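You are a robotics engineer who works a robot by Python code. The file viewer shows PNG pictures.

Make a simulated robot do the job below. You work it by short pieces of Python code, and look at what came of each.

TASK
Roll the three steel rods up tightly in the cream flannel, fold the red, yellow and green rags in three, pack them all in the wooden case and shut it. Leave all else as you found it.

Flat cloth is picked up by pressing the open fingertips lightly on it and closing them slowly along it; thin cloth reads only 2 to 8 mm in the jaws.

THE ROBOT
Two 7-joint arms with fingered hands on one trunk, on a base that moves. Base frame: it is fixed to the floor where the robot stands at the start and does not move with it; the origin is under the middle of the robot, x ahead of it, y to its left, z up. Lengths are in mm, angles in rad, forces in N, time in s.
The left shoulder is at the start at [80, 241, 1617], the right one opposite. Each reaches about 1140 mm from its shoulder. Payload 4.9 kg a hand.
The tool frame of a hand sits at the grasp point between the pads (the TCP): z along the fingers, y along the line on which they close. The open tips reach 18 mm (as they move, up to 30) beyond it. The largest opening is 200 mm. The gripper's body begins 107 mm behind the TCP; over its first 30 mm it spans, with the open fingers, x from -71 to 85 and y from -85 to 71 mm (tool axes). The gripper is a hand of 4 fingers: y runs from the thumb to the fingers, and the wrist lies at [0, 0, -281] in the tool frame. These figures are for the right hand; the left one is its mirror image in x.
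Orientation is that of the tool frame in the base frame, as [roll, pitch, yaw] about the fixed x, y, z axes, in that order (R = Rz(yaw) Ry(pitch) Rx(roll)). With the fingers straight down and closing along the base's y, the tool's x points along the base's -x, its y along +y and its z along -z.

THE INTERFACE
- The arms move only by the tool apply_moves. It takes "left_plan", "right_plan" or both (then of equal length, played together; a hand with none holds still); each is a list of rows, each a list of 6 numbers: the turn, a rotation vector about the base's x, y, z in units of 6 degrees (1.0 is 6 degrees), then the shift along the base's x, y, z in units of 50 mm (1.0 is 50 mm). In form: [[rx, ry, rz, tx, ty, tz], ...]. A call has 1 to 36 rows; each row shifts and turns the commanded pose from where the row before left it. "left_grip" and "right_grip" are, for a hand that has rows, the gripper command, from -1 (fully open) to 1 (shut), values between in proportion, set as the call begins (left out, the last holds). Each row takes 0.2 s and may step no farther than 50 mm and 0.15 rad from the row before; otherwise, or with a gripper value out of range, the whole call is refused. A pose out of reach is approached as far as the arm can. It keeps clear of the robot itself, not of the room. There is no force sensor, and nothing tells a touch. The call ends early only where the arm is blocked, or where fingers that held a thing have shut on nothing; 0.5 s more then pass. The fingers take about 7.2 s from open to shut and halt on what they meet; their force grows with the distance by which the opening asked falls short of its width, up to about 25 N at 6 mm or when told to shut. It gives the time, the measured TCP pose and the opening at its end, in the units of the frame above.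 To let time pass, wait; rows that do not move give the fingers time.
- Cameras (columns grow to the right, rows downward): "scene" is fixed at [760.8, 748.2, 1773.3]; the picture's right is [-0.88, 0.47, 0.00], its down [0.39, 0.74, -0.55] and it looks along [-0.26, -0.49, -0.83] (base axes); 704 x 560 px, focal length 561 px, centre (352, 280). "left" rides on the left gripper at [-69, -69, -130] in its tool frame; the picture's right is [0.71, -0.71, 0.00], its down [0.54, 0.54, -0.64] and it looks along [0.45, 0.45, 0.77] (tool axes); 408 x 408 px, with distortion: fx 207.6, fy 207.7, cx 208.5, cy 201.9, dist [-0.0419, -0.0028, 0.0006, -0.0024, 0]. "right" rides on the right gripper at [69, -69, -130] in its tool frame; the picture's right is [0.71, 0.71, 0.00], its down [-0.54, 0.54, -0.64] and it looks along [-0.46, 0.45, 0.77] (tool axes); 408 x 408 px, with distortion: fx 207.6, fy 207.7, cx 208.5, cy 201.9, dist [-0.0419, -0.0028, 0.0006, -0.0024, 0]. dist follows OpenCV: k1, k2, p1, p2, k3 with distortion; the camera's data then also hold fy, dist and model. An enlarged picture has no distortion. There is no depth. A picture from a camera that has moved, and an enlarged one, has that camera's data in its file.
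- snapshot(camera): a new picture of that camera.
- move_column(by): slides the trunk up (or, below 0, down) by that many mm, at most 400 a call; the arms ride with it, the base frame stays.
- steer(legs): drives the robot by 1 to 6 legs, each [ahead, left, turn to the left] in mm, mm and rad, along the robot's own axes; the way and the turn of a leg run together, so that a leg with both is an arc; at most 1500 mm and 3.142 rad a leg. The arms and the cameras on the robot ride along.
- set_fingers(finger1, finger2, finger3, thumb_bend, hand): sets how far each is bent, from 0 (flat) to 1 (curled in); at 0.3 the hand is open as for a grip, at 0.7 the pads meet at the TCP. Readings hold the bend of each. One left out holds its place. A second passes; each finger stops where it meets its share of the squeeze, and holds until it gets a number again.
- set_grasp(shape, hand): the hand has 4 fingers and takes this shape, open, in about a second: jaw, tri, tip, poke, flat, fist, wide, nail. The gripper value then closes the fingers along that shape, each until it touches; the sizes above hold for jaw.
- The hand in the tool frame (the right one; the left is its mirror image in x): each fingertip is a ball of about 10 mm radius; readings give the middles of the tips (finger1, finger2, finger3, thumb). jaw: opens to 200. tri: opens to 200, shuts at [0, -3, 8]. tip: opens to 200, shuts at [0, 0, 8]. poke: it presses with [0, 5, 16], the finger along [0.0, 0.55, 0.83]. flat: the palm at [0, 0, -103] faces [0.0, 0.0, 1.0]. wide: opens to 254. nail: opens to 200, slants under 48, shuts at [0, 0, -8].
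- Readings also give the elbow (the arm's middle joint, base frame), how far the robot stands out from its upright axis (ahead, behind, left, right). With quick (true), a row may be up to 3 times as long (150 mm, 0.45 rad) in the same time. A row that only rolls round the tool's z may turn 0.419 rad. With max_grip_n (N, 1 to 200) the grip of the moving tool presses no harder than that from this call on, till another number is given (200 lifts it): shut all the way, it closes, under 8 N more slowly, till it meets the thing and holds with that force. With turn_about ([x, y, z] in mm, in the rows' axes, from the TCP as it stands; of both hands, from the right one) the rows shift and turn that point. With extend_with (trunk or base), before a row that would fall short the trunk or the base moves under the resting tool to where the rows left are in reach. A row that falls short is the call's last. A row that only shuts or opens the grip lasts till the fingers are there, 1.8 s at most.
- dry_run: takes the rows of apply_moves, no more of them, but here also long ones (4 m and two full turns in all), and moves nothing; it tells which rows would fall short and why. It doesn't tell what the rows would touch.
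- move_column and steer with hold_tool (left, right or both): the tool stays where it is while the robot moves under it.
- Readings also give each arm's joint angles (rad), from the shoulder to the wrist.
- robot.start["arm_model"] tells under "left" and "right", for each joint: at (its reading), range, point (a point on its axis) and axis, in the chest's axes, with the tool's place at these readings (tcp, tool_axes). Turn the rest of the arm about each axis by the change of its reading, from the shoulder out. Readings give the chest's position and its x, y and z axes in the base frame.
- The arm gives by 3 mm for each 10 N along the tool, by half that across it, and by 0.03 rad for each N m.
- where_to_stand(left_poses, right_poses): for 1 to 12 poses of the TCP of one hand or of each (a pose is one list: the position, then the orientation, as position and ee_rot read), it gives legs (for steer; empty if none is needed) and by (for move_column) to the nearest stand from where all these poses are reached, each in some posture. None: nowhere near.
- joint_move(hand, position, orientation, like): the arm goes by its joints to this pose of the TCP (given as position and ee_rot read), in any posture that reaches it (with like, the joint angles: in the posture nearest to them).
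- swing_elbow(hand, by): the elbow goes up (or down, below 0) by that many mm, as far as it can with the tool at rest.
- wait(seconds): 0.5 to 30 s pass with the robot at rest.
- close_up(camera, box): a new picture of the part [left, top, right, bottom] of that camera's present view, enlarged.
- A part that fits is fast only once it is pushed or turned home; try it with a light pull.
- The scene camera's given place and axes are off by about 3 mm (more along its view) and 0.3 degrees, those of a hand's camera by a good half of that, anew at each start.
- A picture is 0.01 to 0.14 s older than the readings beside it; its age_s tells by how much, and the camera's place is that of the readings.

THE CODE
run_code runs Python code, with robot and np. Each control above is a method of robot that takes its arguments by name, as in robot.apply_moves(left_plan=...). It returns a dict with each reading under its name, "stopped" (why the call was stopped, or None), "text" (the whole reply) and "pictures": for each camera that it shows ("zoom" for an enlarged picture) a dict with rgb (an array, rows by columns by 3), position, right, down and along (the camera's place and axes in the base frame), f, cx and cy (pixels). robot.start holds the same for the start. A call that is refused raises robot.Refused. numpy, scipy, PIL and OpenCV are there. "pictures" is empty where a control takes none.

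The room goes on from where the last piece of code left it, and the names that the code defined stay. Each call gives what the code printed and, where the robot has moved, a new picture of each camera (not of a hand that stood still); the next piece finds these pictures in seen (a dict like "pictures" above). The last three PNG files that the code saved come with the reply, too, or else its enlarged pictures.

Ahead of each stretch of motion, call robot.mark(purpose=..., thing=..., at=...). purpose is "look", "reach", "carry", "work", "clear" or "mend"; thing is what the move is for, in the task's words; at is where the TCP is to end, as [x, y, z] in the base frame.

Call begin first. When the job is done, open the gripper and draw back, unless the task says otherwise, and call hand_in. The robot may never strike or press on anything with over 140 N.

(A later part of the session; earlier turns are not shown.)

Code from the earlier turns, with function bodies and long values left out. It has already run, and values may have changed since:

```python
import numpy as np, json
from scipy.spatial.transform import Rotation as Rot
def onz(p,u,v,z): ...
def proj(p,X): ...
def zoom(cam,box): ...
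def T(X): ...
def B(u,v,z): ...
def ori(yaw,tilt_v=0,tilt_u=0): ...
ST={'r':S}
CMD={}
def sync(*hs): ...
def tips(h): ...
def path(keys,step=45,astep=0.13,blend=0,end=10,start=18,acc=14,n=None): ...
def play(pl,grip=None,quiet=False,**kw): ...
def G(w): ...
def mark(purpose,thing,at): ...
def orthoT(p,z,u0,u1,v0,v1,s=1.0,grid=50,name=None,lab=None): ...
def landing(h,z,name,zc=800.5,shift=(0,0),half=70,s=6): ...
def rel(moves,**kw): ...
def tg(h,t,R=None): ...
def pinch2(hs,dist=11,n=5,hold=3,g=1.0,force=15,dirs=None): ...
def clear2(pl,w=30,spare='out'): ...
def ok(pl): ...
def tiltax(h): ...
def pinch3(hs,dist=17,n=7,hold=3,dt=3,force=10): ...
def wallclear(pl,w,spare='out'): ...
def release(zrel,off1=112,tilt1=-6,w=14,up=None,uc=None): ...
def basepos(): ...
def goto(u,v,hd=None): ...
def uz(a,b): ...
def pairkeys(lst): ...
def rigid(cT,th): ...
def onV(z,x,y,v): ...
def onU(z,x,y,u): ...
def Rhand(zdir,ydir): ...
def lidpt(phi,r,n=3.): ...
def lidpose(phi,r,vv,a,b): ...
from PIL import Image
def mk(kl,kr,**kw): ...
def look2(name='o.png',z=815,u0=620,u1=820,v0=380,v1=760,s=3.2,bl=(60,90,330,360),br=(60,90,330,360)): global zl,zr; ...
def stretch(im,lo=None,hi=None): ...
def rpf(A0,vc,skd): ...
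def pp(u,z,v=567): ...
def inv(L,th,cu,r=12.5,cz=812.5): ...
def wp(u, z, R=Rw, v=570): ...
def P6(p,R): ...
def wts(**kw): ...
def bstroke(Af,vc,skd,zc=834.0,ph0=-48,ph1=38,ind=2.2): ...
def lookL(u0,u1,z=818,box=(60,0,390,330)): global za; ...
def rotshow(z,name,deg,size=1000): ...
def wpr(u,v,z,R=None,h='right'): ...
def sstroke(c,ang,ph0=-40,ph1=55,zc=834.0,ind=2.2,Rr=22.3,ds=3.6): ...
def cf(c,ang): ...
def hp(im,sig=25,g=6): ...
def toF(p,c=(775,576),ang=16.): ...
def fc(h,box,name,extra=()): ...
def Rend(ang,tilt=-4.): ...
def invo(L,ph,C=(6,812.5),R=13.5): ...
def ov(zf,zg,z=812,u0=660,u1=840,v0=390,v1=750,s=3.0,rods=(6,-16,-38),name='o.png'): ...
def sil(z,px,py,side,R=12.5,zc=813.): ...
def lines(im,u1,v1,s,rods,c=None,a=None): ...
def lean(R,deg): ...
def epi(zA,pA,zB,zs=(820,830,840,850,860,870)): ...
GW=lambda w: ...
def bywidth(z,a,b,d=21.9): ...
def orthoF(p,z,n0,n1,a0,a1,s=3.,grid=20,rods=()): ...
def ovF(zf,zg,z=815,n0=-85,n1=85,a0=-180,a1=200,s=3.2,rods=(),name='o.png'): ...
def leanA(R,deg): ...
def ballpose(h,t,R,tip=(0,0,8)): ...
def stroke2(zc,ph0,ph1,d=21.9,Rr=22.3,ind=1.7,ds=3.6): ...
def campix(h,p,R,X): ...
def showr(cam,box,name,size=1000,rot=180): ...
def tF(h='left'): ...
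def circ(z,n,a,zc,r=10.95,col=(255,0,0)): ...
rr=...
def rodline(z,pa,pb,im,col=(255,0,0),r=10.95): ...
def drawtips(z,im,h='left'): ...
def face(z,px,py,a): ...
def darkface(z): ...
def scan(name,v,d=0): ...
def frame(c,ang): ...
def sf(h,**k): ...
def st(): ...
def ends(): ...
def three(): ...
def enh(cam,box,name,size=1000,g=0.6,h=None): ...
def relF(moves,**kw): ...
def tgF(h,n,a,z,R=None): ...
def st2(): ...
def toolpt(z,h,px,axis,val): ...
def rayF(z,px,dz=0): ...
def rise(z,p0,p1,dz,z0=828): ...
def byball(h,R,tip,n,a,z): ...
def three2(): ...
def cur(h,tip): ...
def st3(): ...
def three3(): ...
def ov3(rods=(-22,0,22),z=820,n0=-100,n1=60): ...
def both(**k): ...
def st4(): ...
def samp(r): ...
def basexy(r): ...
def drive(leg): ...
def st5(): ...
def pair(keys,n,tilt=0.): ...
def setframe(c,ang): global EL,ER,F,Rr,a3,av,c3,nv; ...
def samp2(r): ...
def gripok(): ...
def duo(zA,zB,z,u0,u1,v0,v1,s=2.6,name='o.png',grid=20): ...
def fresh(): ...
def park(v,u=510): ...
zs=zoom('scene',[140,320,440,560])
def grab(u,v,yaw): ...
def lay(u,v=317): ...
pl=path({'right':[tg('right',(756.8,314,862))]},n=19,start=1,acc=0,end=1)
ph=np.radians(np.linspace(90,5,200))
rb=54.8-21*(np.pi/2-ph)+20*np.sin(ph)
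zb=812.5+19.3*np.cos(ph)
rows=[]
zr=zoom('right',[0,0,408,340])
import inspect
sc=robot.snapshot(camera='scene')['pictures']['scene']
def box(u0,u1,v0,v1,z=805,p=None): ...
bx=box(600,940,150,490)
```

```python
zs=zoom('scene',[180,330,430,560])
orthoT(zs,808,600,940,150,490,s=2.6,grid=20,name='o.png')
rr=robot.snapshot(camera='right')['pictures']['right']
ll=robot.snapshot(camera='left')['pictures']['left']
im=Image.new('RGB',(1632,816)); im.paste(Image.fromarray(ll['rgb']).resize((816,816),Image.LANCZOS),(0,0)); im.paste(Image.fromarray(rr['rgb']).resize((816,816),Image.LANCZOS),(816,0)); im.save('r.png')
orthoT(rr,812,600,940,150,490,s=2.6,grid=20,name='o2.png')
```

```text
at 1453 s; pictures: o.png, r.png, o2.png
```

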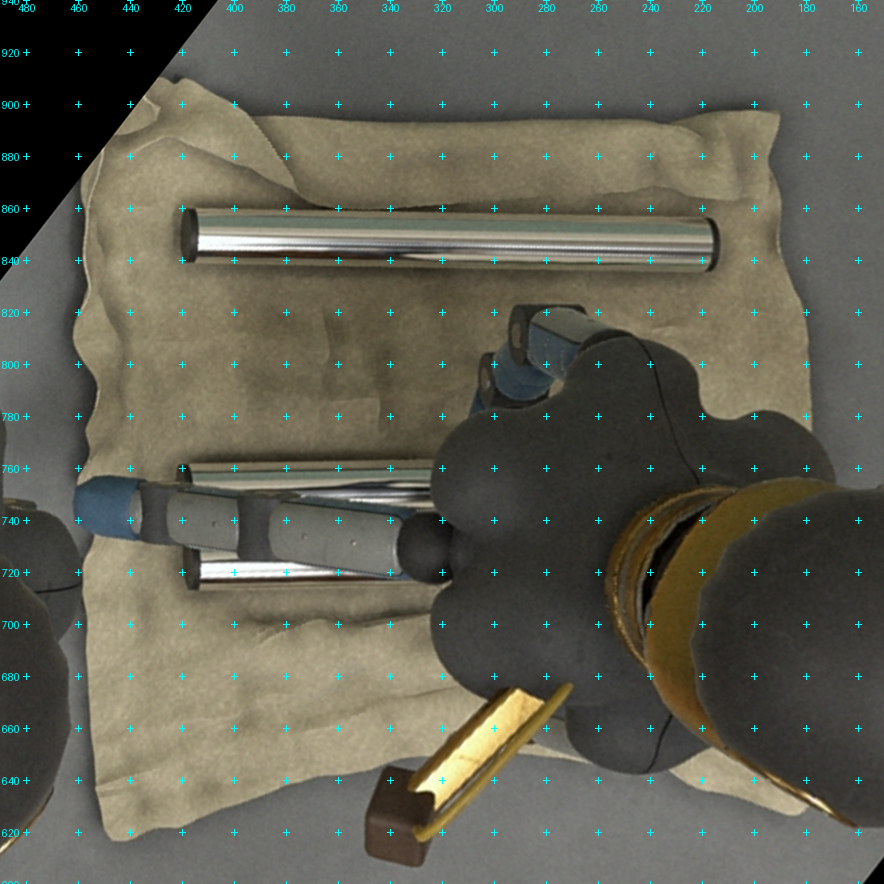

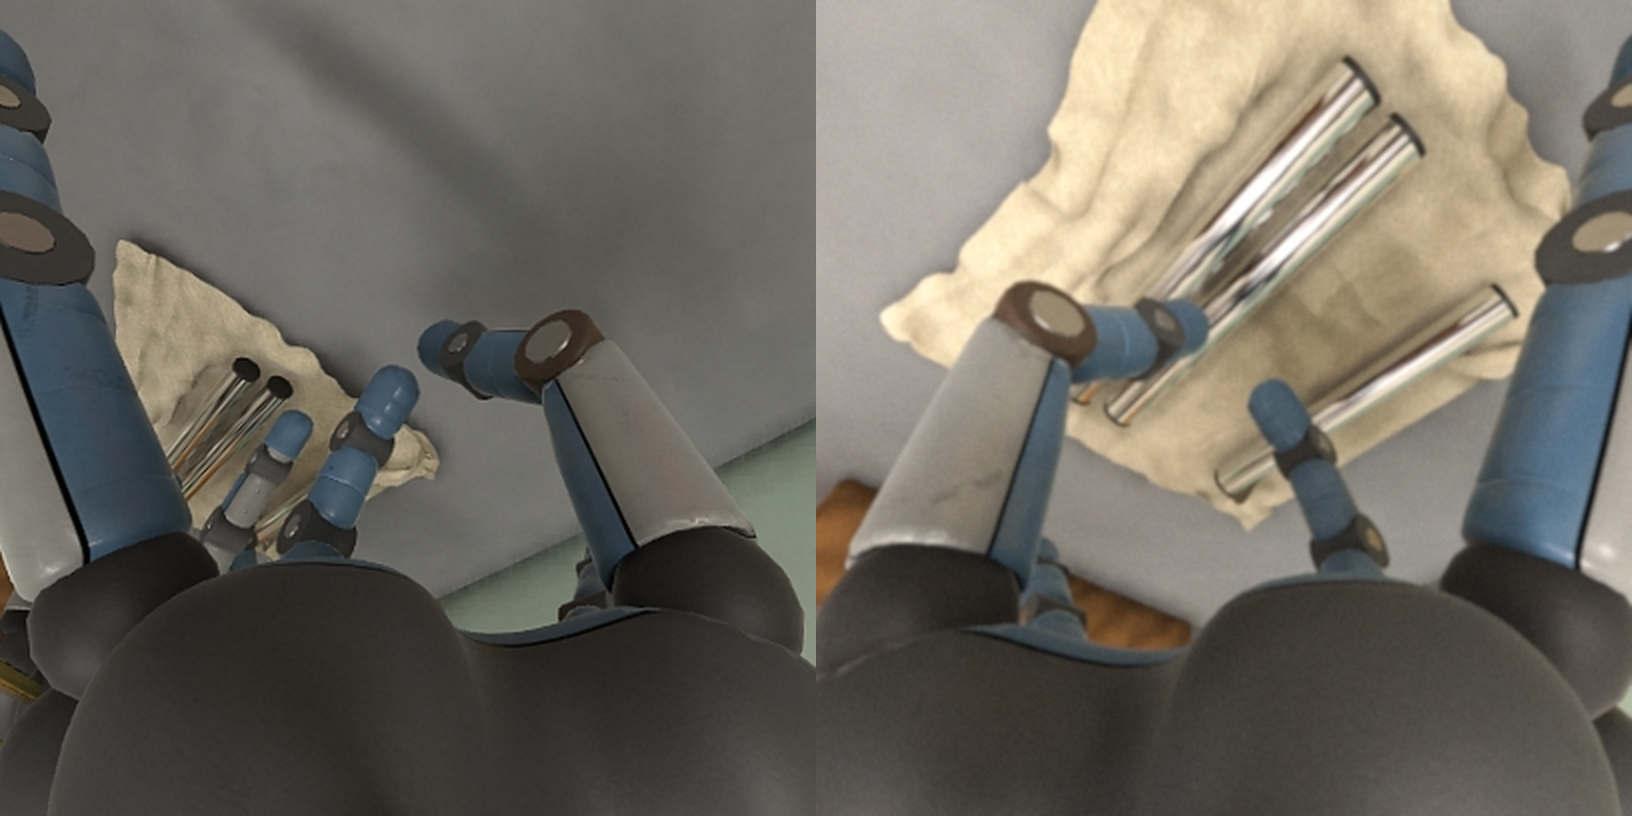

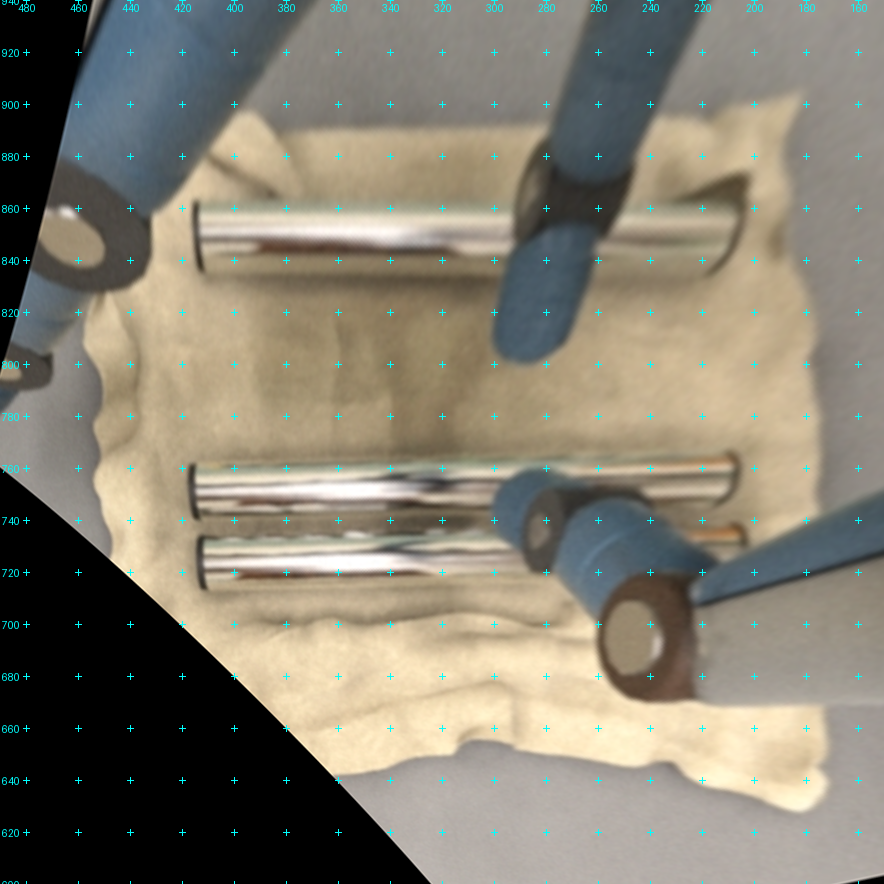

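```python
for k,v in list(globals().items()):
    if isinstance(v,Rot) and v.single:
        y=v.apply([0,1,0]); z=v.apply([0,0,1]); print(k, 'y',T(y).round(2),'z',T(z).round(2), end=' | ')
print()
print(ST['r']['text'][:2500])
import linecache
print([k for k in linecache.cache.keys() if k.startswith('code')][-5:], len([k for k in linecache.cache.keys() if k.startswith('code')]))
```

```text
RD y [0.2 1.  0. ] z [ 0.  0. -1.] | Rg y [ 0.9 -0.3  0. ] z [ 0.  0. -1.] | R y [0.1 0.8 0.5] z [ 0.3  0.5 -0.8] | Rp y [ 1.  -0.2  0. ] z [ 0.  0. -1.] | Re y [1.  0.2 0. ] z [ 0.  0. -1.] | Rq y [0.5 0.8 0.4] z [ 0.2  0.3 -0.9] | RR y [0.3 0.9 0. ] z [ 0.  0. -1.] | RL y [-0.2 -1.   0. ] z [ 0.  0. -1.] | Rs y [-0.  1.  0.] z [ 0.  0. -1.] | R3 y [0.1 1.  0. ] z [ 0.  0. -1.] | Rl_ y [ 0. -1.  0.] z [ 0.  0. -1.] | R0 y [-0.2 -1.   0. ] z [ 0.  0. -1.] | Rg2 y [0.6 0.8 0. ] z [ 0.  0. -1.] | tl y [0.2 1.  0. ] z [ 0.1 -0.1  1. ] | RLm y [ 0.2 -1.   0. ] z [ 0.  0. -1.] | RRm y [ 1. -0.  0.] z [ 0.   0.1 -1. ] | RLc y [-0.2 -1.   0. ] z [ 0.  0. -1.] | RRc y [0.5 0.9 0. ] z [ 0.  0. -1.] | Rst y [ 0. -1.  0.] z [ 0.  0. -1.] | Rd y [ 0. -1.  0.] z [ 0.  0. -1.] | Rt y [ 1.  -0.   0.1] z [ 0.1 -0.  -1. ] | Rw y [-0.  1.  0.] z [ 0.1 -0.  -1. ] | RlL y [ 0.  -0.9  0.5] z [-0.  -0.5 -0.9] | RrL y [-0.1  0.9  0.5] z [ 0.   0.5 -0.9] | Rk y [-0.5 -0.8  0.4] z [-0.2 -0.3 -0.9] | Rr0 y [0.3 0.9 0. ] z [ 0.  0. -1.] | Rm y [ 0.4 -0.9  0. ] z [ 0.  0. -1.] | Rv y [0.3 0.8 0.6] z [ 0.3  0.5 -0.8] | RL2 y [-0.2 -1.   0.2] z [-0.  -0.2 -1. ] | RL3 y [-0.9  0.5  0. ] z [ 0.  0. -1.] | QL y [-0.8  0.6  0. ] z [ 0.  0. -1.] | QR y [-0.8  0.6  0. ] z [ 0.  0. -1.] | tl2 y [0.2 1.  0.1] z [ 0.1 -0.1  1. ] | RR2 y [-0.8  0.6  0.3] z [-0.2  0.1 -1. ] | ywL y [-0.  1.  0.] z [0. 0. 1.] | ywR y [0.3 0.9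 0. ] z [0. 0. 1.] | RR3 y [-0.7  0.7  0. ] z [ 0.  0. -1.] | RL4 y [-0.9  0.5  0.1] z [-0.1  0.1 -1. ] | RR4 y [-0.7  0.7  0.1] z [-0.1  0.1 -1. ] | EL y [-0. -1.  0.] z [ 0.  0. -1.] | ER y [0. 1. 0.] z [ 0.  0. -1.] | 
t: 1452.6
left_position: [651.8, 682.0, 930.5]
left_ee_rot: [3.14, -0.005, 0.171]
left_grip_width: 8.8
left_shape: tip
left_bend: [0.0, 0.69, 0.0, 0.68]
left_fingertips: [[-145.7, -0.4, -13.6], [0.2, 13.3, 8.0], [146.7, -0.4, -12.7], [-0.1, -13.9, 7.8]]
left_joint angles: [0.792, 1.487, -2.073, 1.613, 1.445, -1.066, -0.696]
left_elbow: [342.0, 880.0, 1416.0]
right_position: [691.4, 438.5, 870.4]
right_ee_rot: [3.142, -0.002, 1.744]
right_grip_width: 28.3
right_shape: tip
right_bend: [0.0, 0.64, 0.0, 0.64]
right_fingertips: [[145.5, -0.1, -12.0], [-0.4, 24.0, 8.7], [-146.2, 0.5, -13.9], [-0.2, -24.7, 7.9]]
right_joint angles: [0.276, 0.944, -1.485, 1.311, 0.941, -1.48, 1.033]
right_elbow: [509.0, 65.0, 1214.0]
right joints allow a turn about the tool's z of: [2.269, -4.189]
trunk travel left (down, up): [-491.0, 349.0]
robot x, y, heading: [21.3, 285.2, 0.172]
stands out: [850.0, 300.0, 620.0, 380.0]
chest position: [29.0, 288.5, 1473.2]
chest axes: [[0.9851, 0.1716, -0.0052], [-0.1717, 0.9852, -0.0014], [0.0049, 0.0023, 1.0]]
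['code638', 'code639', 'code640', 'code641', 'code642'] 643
at 1453 s; pictures: none, as the robot has not moved
```

```python
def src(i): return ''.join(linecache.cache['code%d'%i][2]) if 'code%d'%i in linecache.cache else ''
ids=[i for i in range(0,643) if ('play(' in src(i) or 'pinch' in src(i)) ]
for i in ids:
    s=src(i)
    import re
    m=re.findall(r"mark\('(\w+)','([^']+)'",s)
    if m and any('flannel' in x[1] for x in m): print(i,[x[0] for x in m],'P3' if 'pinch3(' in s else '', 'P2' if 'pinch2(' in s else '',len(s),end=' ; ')
```

```text
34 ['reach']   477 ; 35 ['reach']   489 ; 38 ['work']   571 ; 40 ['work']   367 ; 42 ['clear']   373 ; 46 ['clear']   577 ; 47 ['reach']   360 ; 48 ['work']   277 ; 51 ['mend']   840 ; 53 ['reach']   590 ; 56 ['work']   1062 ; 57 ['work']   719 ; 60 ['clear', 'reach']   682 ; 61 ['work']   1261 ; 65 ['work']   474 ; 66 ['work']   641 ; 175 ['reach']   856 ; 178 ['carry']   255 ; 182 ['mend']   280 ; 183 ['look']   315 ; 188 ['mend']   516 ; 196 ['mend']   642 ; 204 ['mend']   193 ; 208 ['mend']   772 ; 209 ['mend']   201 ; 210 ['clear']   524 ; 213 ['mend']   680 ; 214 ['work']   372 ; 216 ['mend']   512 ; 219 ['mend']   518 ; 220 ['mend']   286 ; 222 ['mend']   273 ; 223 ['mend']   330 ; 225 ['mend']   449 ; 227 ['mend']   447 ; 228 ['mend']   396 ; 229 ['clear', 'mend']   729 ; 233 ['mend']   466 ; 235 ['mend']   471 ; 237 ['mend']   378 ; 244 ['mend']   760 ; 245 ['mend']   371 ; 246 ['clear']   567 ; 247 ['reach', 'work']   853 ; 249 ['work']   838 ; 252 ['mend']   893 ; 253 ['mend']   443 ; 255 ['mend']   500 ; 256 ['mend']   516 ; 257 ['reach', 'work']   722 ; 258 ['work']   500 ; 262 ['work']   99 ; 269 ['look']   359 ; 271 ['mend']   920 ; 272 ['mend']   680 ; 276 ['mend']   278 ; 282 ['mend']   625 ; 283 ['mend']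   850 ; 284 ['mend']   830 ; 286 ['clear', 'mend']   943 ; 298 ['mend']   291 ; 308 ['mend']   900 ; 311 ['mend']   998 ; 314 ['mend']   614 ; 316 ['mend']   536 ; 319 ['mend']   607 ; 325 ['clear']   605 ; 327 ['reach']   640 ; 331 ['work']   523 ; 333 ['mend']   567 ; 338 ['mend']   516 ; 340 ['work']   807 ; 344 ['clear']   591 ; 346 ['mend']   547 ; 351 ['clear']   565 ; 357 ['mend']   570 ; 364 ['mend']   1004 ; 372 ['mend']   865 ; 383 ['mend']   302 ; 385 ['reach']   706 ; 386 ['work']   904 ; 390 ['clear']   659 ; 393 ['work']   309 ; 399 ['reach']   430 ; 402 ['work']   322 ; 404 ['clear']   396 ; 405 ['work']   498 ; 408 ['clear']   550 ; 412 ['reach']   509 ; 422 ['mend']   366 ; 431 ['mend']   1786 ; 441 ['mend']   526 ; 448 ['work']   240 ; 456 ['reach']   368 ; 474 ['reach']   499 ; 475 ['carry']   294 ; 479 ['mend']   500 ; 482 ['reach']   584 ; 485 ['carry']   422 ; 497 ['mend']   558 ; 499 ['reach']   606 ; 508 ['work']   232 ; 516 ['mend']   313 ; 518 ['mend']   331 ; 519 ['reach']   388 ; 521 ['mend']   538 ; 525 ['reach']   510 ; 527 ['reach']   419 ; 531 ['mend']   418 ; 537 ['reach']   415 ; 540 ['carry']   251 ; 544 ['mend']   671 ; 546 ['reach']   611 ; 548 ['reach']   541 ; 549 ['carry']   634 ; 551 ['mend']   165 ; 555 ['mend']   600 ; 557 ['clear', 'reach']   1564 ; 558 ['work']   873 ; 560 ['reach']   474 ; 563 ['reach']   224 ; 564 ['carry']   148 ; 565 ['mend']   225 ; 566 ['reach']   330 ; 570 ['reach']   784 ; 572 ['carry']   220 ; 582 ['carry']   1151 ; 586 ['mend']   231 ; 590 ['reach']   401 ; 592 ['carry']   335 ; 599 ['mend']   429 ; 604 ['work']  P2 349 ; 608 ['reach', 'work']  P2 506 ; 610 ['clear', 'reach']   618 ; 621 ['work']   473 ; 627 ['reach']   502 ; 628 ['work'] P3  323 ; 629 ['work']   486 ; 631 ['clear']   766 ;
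at 1453 s; pictures: none, as the robot has not moved
```

```python
mark('reach','three steel rods',B(774,314,827))
r=robot.move_column(by=-70,hold_tool='both'); ST['r']=r; print(r['stopped'],r['chest position']); sync('left','right'); fresh()
pl=path({'right':[tg('right',(774,314,848),ori(-90))]},n=26,start=1,acc=0,end=1); print(min(clear2(pl,176)),ok(pl))
play(pl,grip={'right':G(177)},quiet=True,max_grip_n=4); fresh(); print(ST['r']['right_grip_width'],tips('right').round(1))
zr=zoom('right',[0,0,408,408]); landing('right',zr,'r.png',zc=812,half=130,s=3.4)
```

```text
None [28.7, 288.3, 1402.9]
8 True
177.4 [[773.  460.5 859. ]
 [870.3 315.5 837.9]
 [773.6 168.8 860.3]
 [675.7 314.9 838.6]]
at 1460 s; pictures: scene, right, r.png
```

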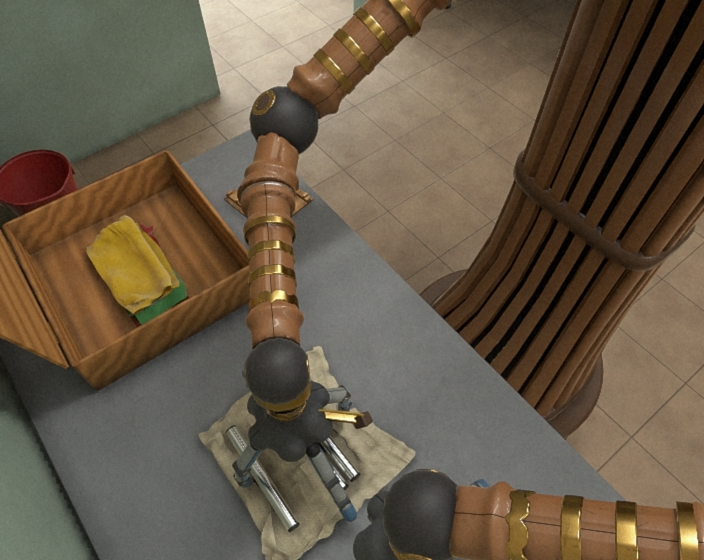

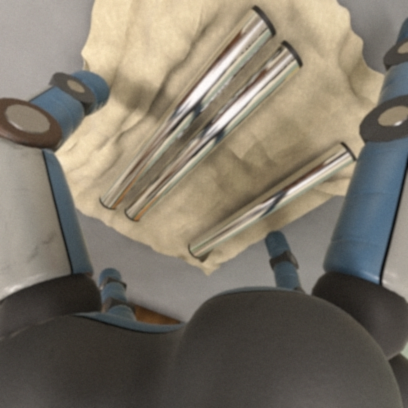

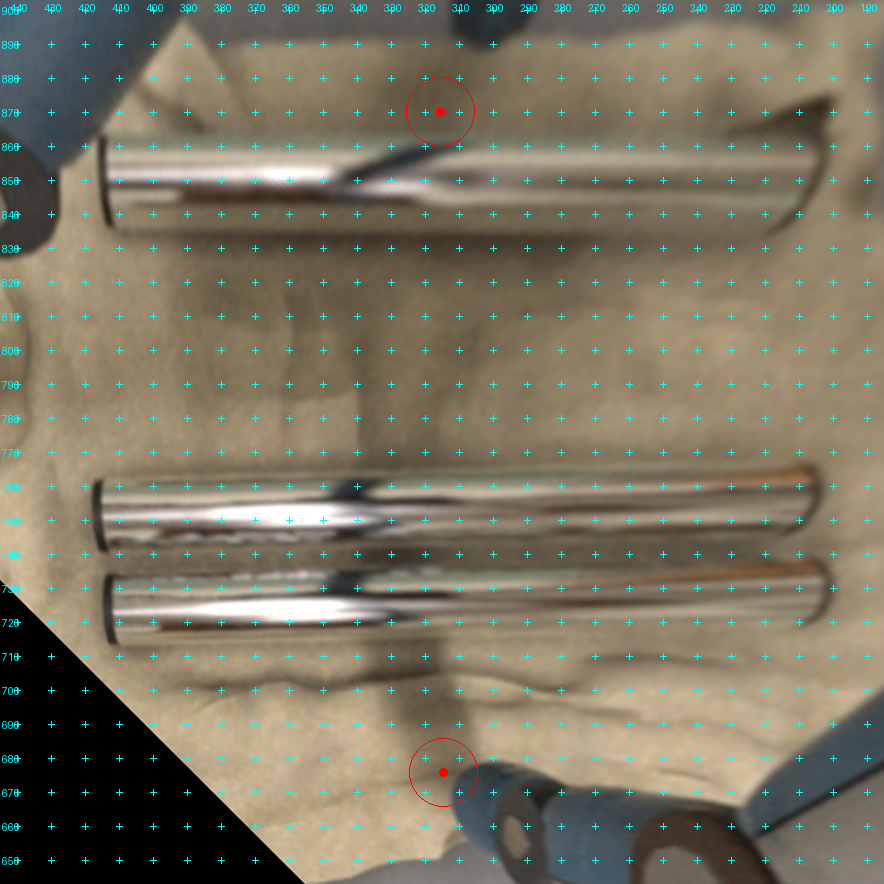

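```python
play(path({'right':[tg('right',(775.6,314.5,828.5),ori(-89.5))]},n=4),quiet=True); print(tips('right')[[1,3]].round(1))
mark('work','three steel rods',B(775.6,314.5,828))
p=CMD['right']
play({'right':[p]*21},grip={'right':G(63.5)},max_grip_n=8); print(tips('right')[[1,3]].round(1))
zr=zoom('right',[0,0,408,408]); orthoT(zr,812.5,640,920,170,470,s=3.2,grid=20,name='r.png')
```

```text
[[872.9 316.5 819.6]
 [678.3 314.  820.7]]
right t=1469.5 T [775.4 314.9 828.3] err [-1.1  1.4 -1.5] rot err 0.1 w 64.2 tip bend [0.0, 0.58, 0.0, 0.57] q [0.251, 0.984, -1.45, 1.286, 0.974, -1.51, 1.007]
[[816.5 315.3 820.3]
 [734.3 314.3 819.7]]
at 1470 s; pictures: scene, right, r.png
```

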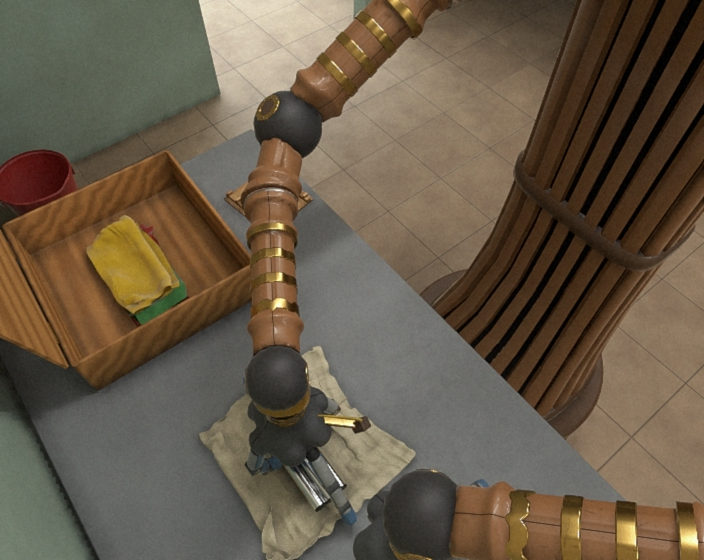

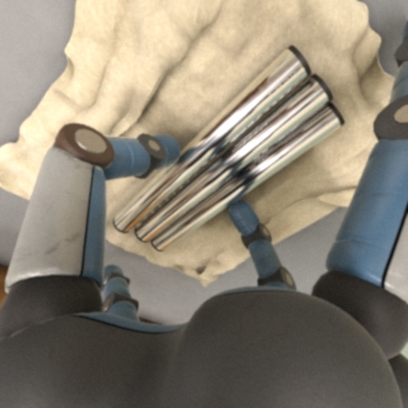

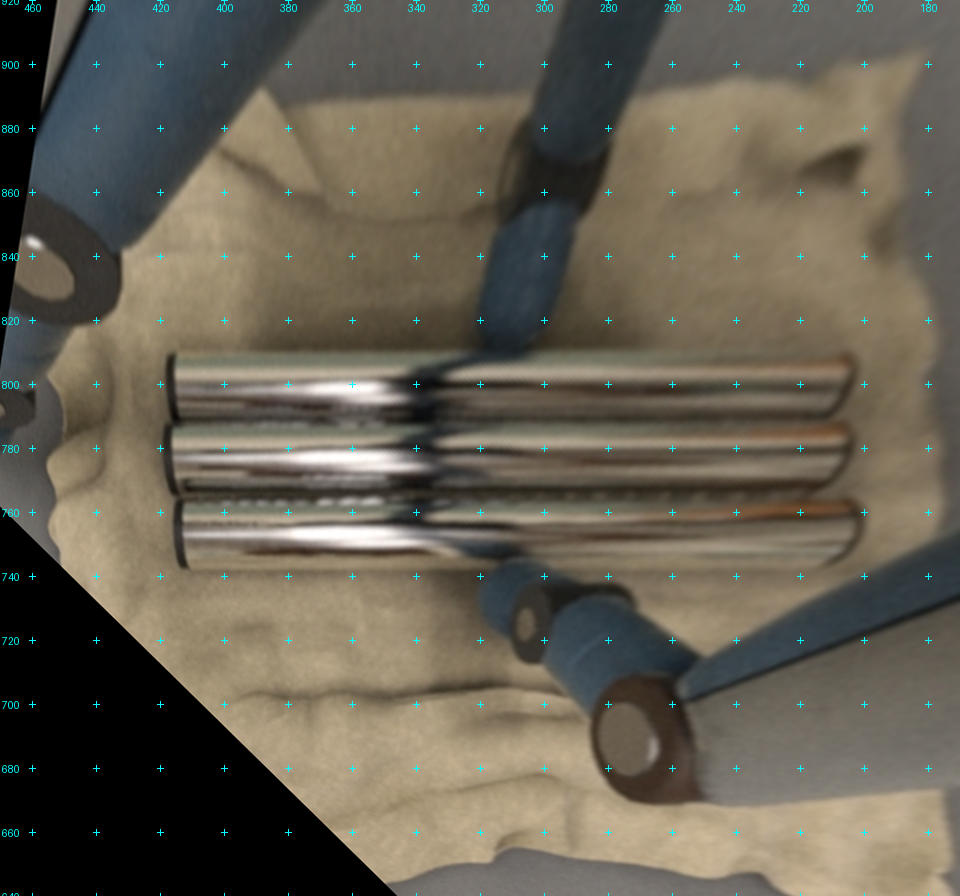

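```python
sc=seen['scene']
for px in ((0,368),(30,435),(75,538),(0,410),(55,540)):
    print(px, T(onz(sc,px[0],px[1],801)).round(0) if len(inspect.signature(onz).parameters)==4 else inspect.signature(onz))
zs=zoom('scene',[0,330,230,560]); Image.fromarray(zs['rgb']).resize((900,900)).save('s.png')
```

```text
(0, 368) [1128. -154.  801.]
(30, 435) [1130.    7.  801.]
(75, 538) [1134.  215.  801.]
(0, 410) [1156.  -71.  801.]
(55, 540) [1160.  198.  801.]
at 1470 s; pictures: s.png
```

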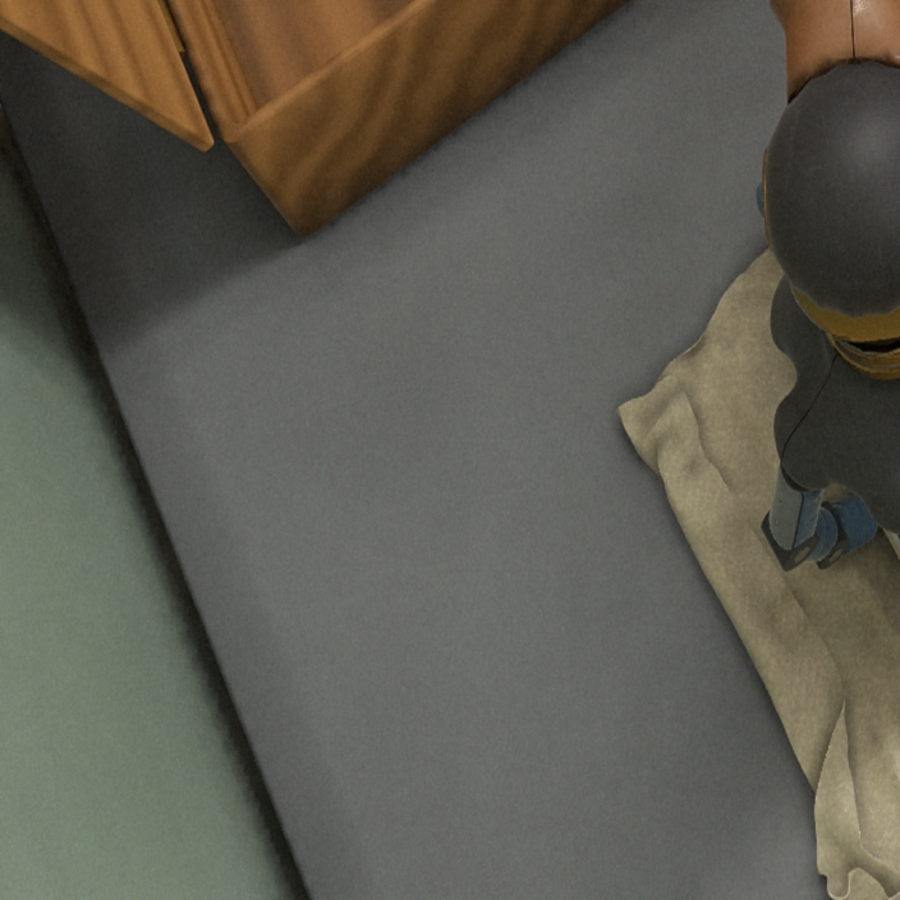

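```python
Rh=ori(8,tilt_v=4.5)
print(T(Rh.apply([146,0,-13])).round(1),T(Rh.apply([-146,0,-13])).round(1),T(Rh.apply([0,45,8])).round(1),T(Rh.apply([0,-45,8])).round(1))
pl=path({'right':[tg('right',(775.6,314.5,848),ori(-89.5)),tg('right',(820,288,856),ori(-45)),tg('right',(868,266,845),Rh),tg('right',(870,266,835),Rh)]},blend=6,step=32,start=10,end=6,acc=8)
p0=pl['right'][0]; pl['right']=[CMD['right']]*2+pl['right']
pl2={'right':pl['right']+[tg('right',(870,266,819),Rh),tg('right',(925,262,819),Rh)]}
print(len(pl['right']),min(clear2(pl,70)),ok(pl2))
```

```text
[-143.1  -20.3   24.3] [145.2  20.3   1.6] [-6.9 44.6 -7.5] [  5.6 -44.6  -8.5]
right hand would fall short: row 22 (row 22: the arm is stretched; short by 19.0 mm and 0.0 rad; the last pose is in reach with the trunk moved by -50.0 mm; with extend_with the robot looks for a place from which the rows are in reach)
right fingertips at the last pose, as now bent (base frame): [[728.0, 373.0, 844.0], [853.0, 457.0, 812.0], [1003.0, 462.0, 819.0], [878.0, 379.0, 811.0]]
20 60 False
at 1470 s; pictures: scene
```

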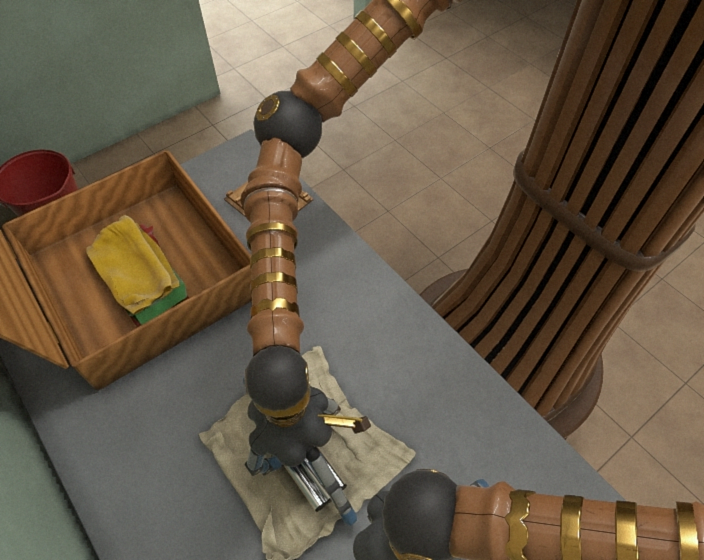

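```python
Rh=ori(8,tilt_v=3.5)
pl=path({'right':[tg('right',(775.6,314.5,848),ori(-89.5)),tg('right',(820,288,856),ori(-45)),tg('right',(868,266,846),Rh),tg('right',(870,266,838),Rh)]},blend=6,step=32,start=10,end=6,acc=8)
pl['right']=[CMD['right']]*1+pl['right']
mark('reach','cream flannel',B(870,266,819))
if ok(pl):
    play(pl,grip={'right':G(72)},quiet=True)
    r=robot.move_column(by=-50,hold_tool='both'); ST['r']=r; print(r['stopped'],r['chest position']); sync('left','right'); fresh()
    print(tips('right').round(1))
    zr=zoom('right',[0,0,408,408]); landing('right',zr,'r.png',zc=806,half=100,s=4.4)
```

```text
None [28.9, 288.3, 1354.5]
[[ 726.5  246.8  860.8]
 [ 863.6  311.9  831. ]
 [1013.8  286.7  839.6]
 [ 875.9  222.   830.1]]
at 1476 s; pictures: scene, right, r.png
```

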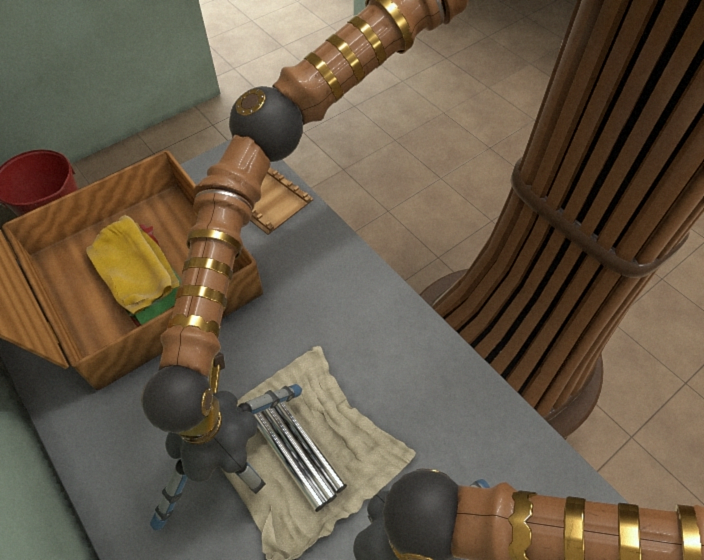

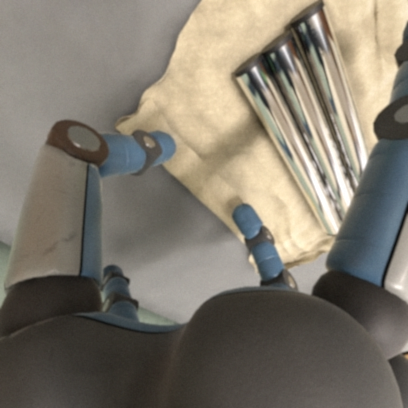

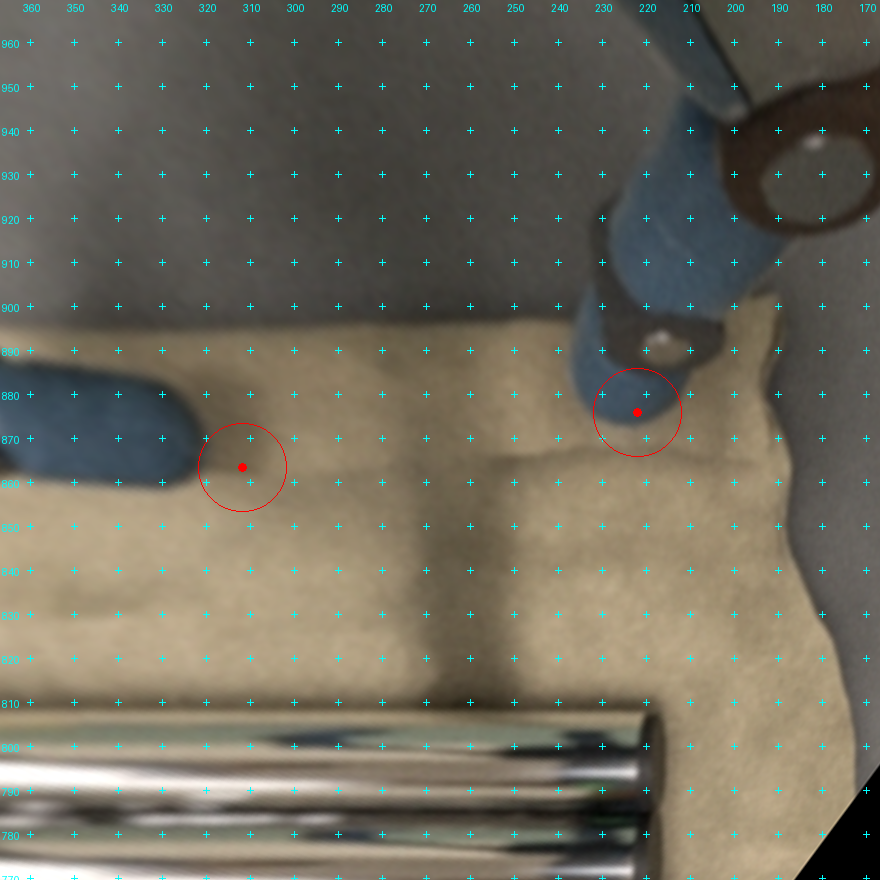

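```python
Rh=ori(5,tilt_v=3.3,tilt_u=-0.4)
play(path({'right':[tg('right',(872.5,265,820.3),Rh)]},n=4),quiet=True); print(tips('right').round(1))
mark('work','cream flannel',B(923,262,819))
Rh2=ori(1,tilt_v=2.8,tilt_u=-0.4)
pl=path({'right':[tg('right',(905,263,819.8),Rh2),tg('right',(923,261,819.2),Rh2)]},step=10,start=5,end=5,acc=3)
if ok(pl):
    play(pl); print(tips('right').round(1))
    zr=zoom('right',[0,0,408,408]); landing('right',zr,'r.png',zc=804,half=120,s=3.7)
    zs=zoom('scene',[160,330,430,560]); orthoT(zs,805,600,960,150,490,s=2.5,grid=20,name='o.png')
```

```text
[[ 728.5  252.   841.8]
 [ 869.   310.2  813.2]
 [1017.6  277.8  824.1]
 [ 876.9  219.7  813.3]]
right t=1478.4 T [924.2 261.6 820.1] err [1.2 0.6 0.9] rot err 0.5 w 73.2 tip bend [0.0, 0.56, 0.0, 0.55] q [-0.012, 1.23, -1.443, 0.534, 1.312, -1.381, -1.042]
[[ 779.2  258.4  840.7]
 [ 922.1  306.5  812.6]
 [1069.4  265.1  823.6]
 [ 925.2  215.1  811.1]]
at 1478 s; pictures: scene, right, r.png, o.png
```

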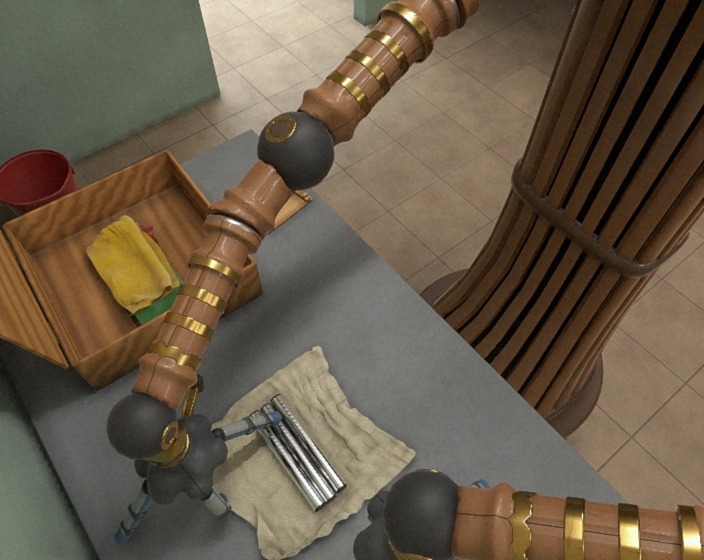

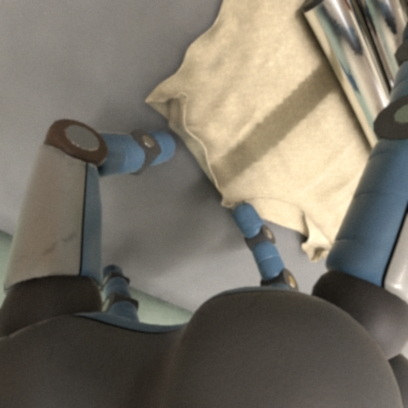

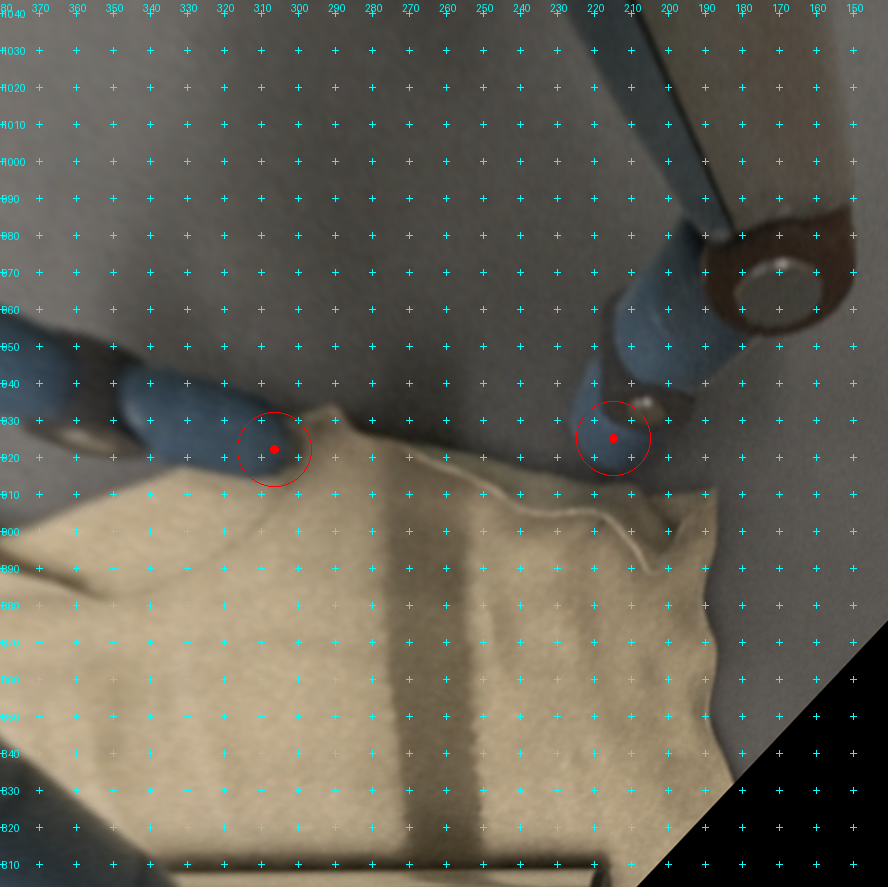

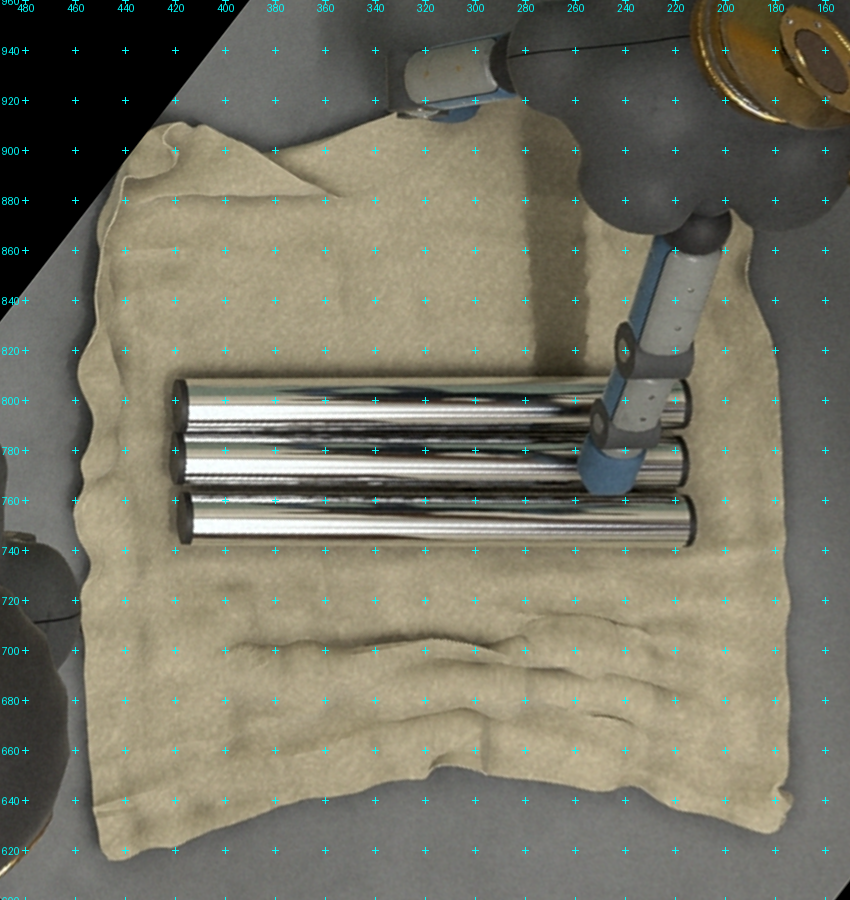

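```python
RR=ori(-25); RL=ori(-160)
kr=[tg('right',(925,261,845),Rh2),tg('right',(850,245,870),ori(-8)),tg('right',(680,220,862),RR),tg('right',(651.5,220,836),RR)]
kl=[tg('left',(750,545,925),ori(-178)),tg('left',(710,490,905),ori(-172)),tg('left',(650,420,865),RL),tg('left',(642,412.5,836),RL)]
pl=path({'left':kl,'right':kr},blend=12,step=38,start=10,end=6,acc=9)
print(len(pl['left']),clear2(pl,54))
mark('reach','cream flannel',B(651.5,220,818))
if ok(pl):
    play(pl,grip={'left':G(49),'right':G(54)},max_grip_n=14); fresh()
    print(tips('left').round(1),tips('right').round(1))
    zr=zoom('right',[60,20,360,320]); landing('right',zr,'r.png',zc=804,half=70,s=6)
    zl=zoom('left',[50,20,350,320]); landing('left',zl,'l.png',zc=804,half=70,s=6)
```

```text
12 [209, 199, 185, 155, 131, 113, 93, 73, 57, 47, 42, 40]
left t=1481.8 T [642.3 411.5 836.3] err [ 0.3 -1.   0.3] rot err 0.3 w 50.9 tip bend [0.0, 0.6, 0.0, 0.6] q [0.67, 1.499, -2.068, 1.957, 1.29, -1.145, 0.141]
right t=1481.8 T [651.4 219.5 836.1] err [-0.1 -0.5  0.1] rot err 0.1 w 52.9 tip bend [0.0, 0.59, 0.0, 0.6] q [0.639, 1.066, -1.717, 1.871, 1.042, -1.592, 0.127]
[[505.  362.7 849.6]
 [653.4 378.7 828.4]
 [780.3 461.3 849.3]
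 [630.4 443.7 828.5]] [[519.2 281.4 848.8]
 [665.8 252.3 828. ]
 [783.1 157.8 849.1]
 [635.8 187.1 828.2]]
at 1482 s; pictures: scene, right, left, r.png, l.png
```

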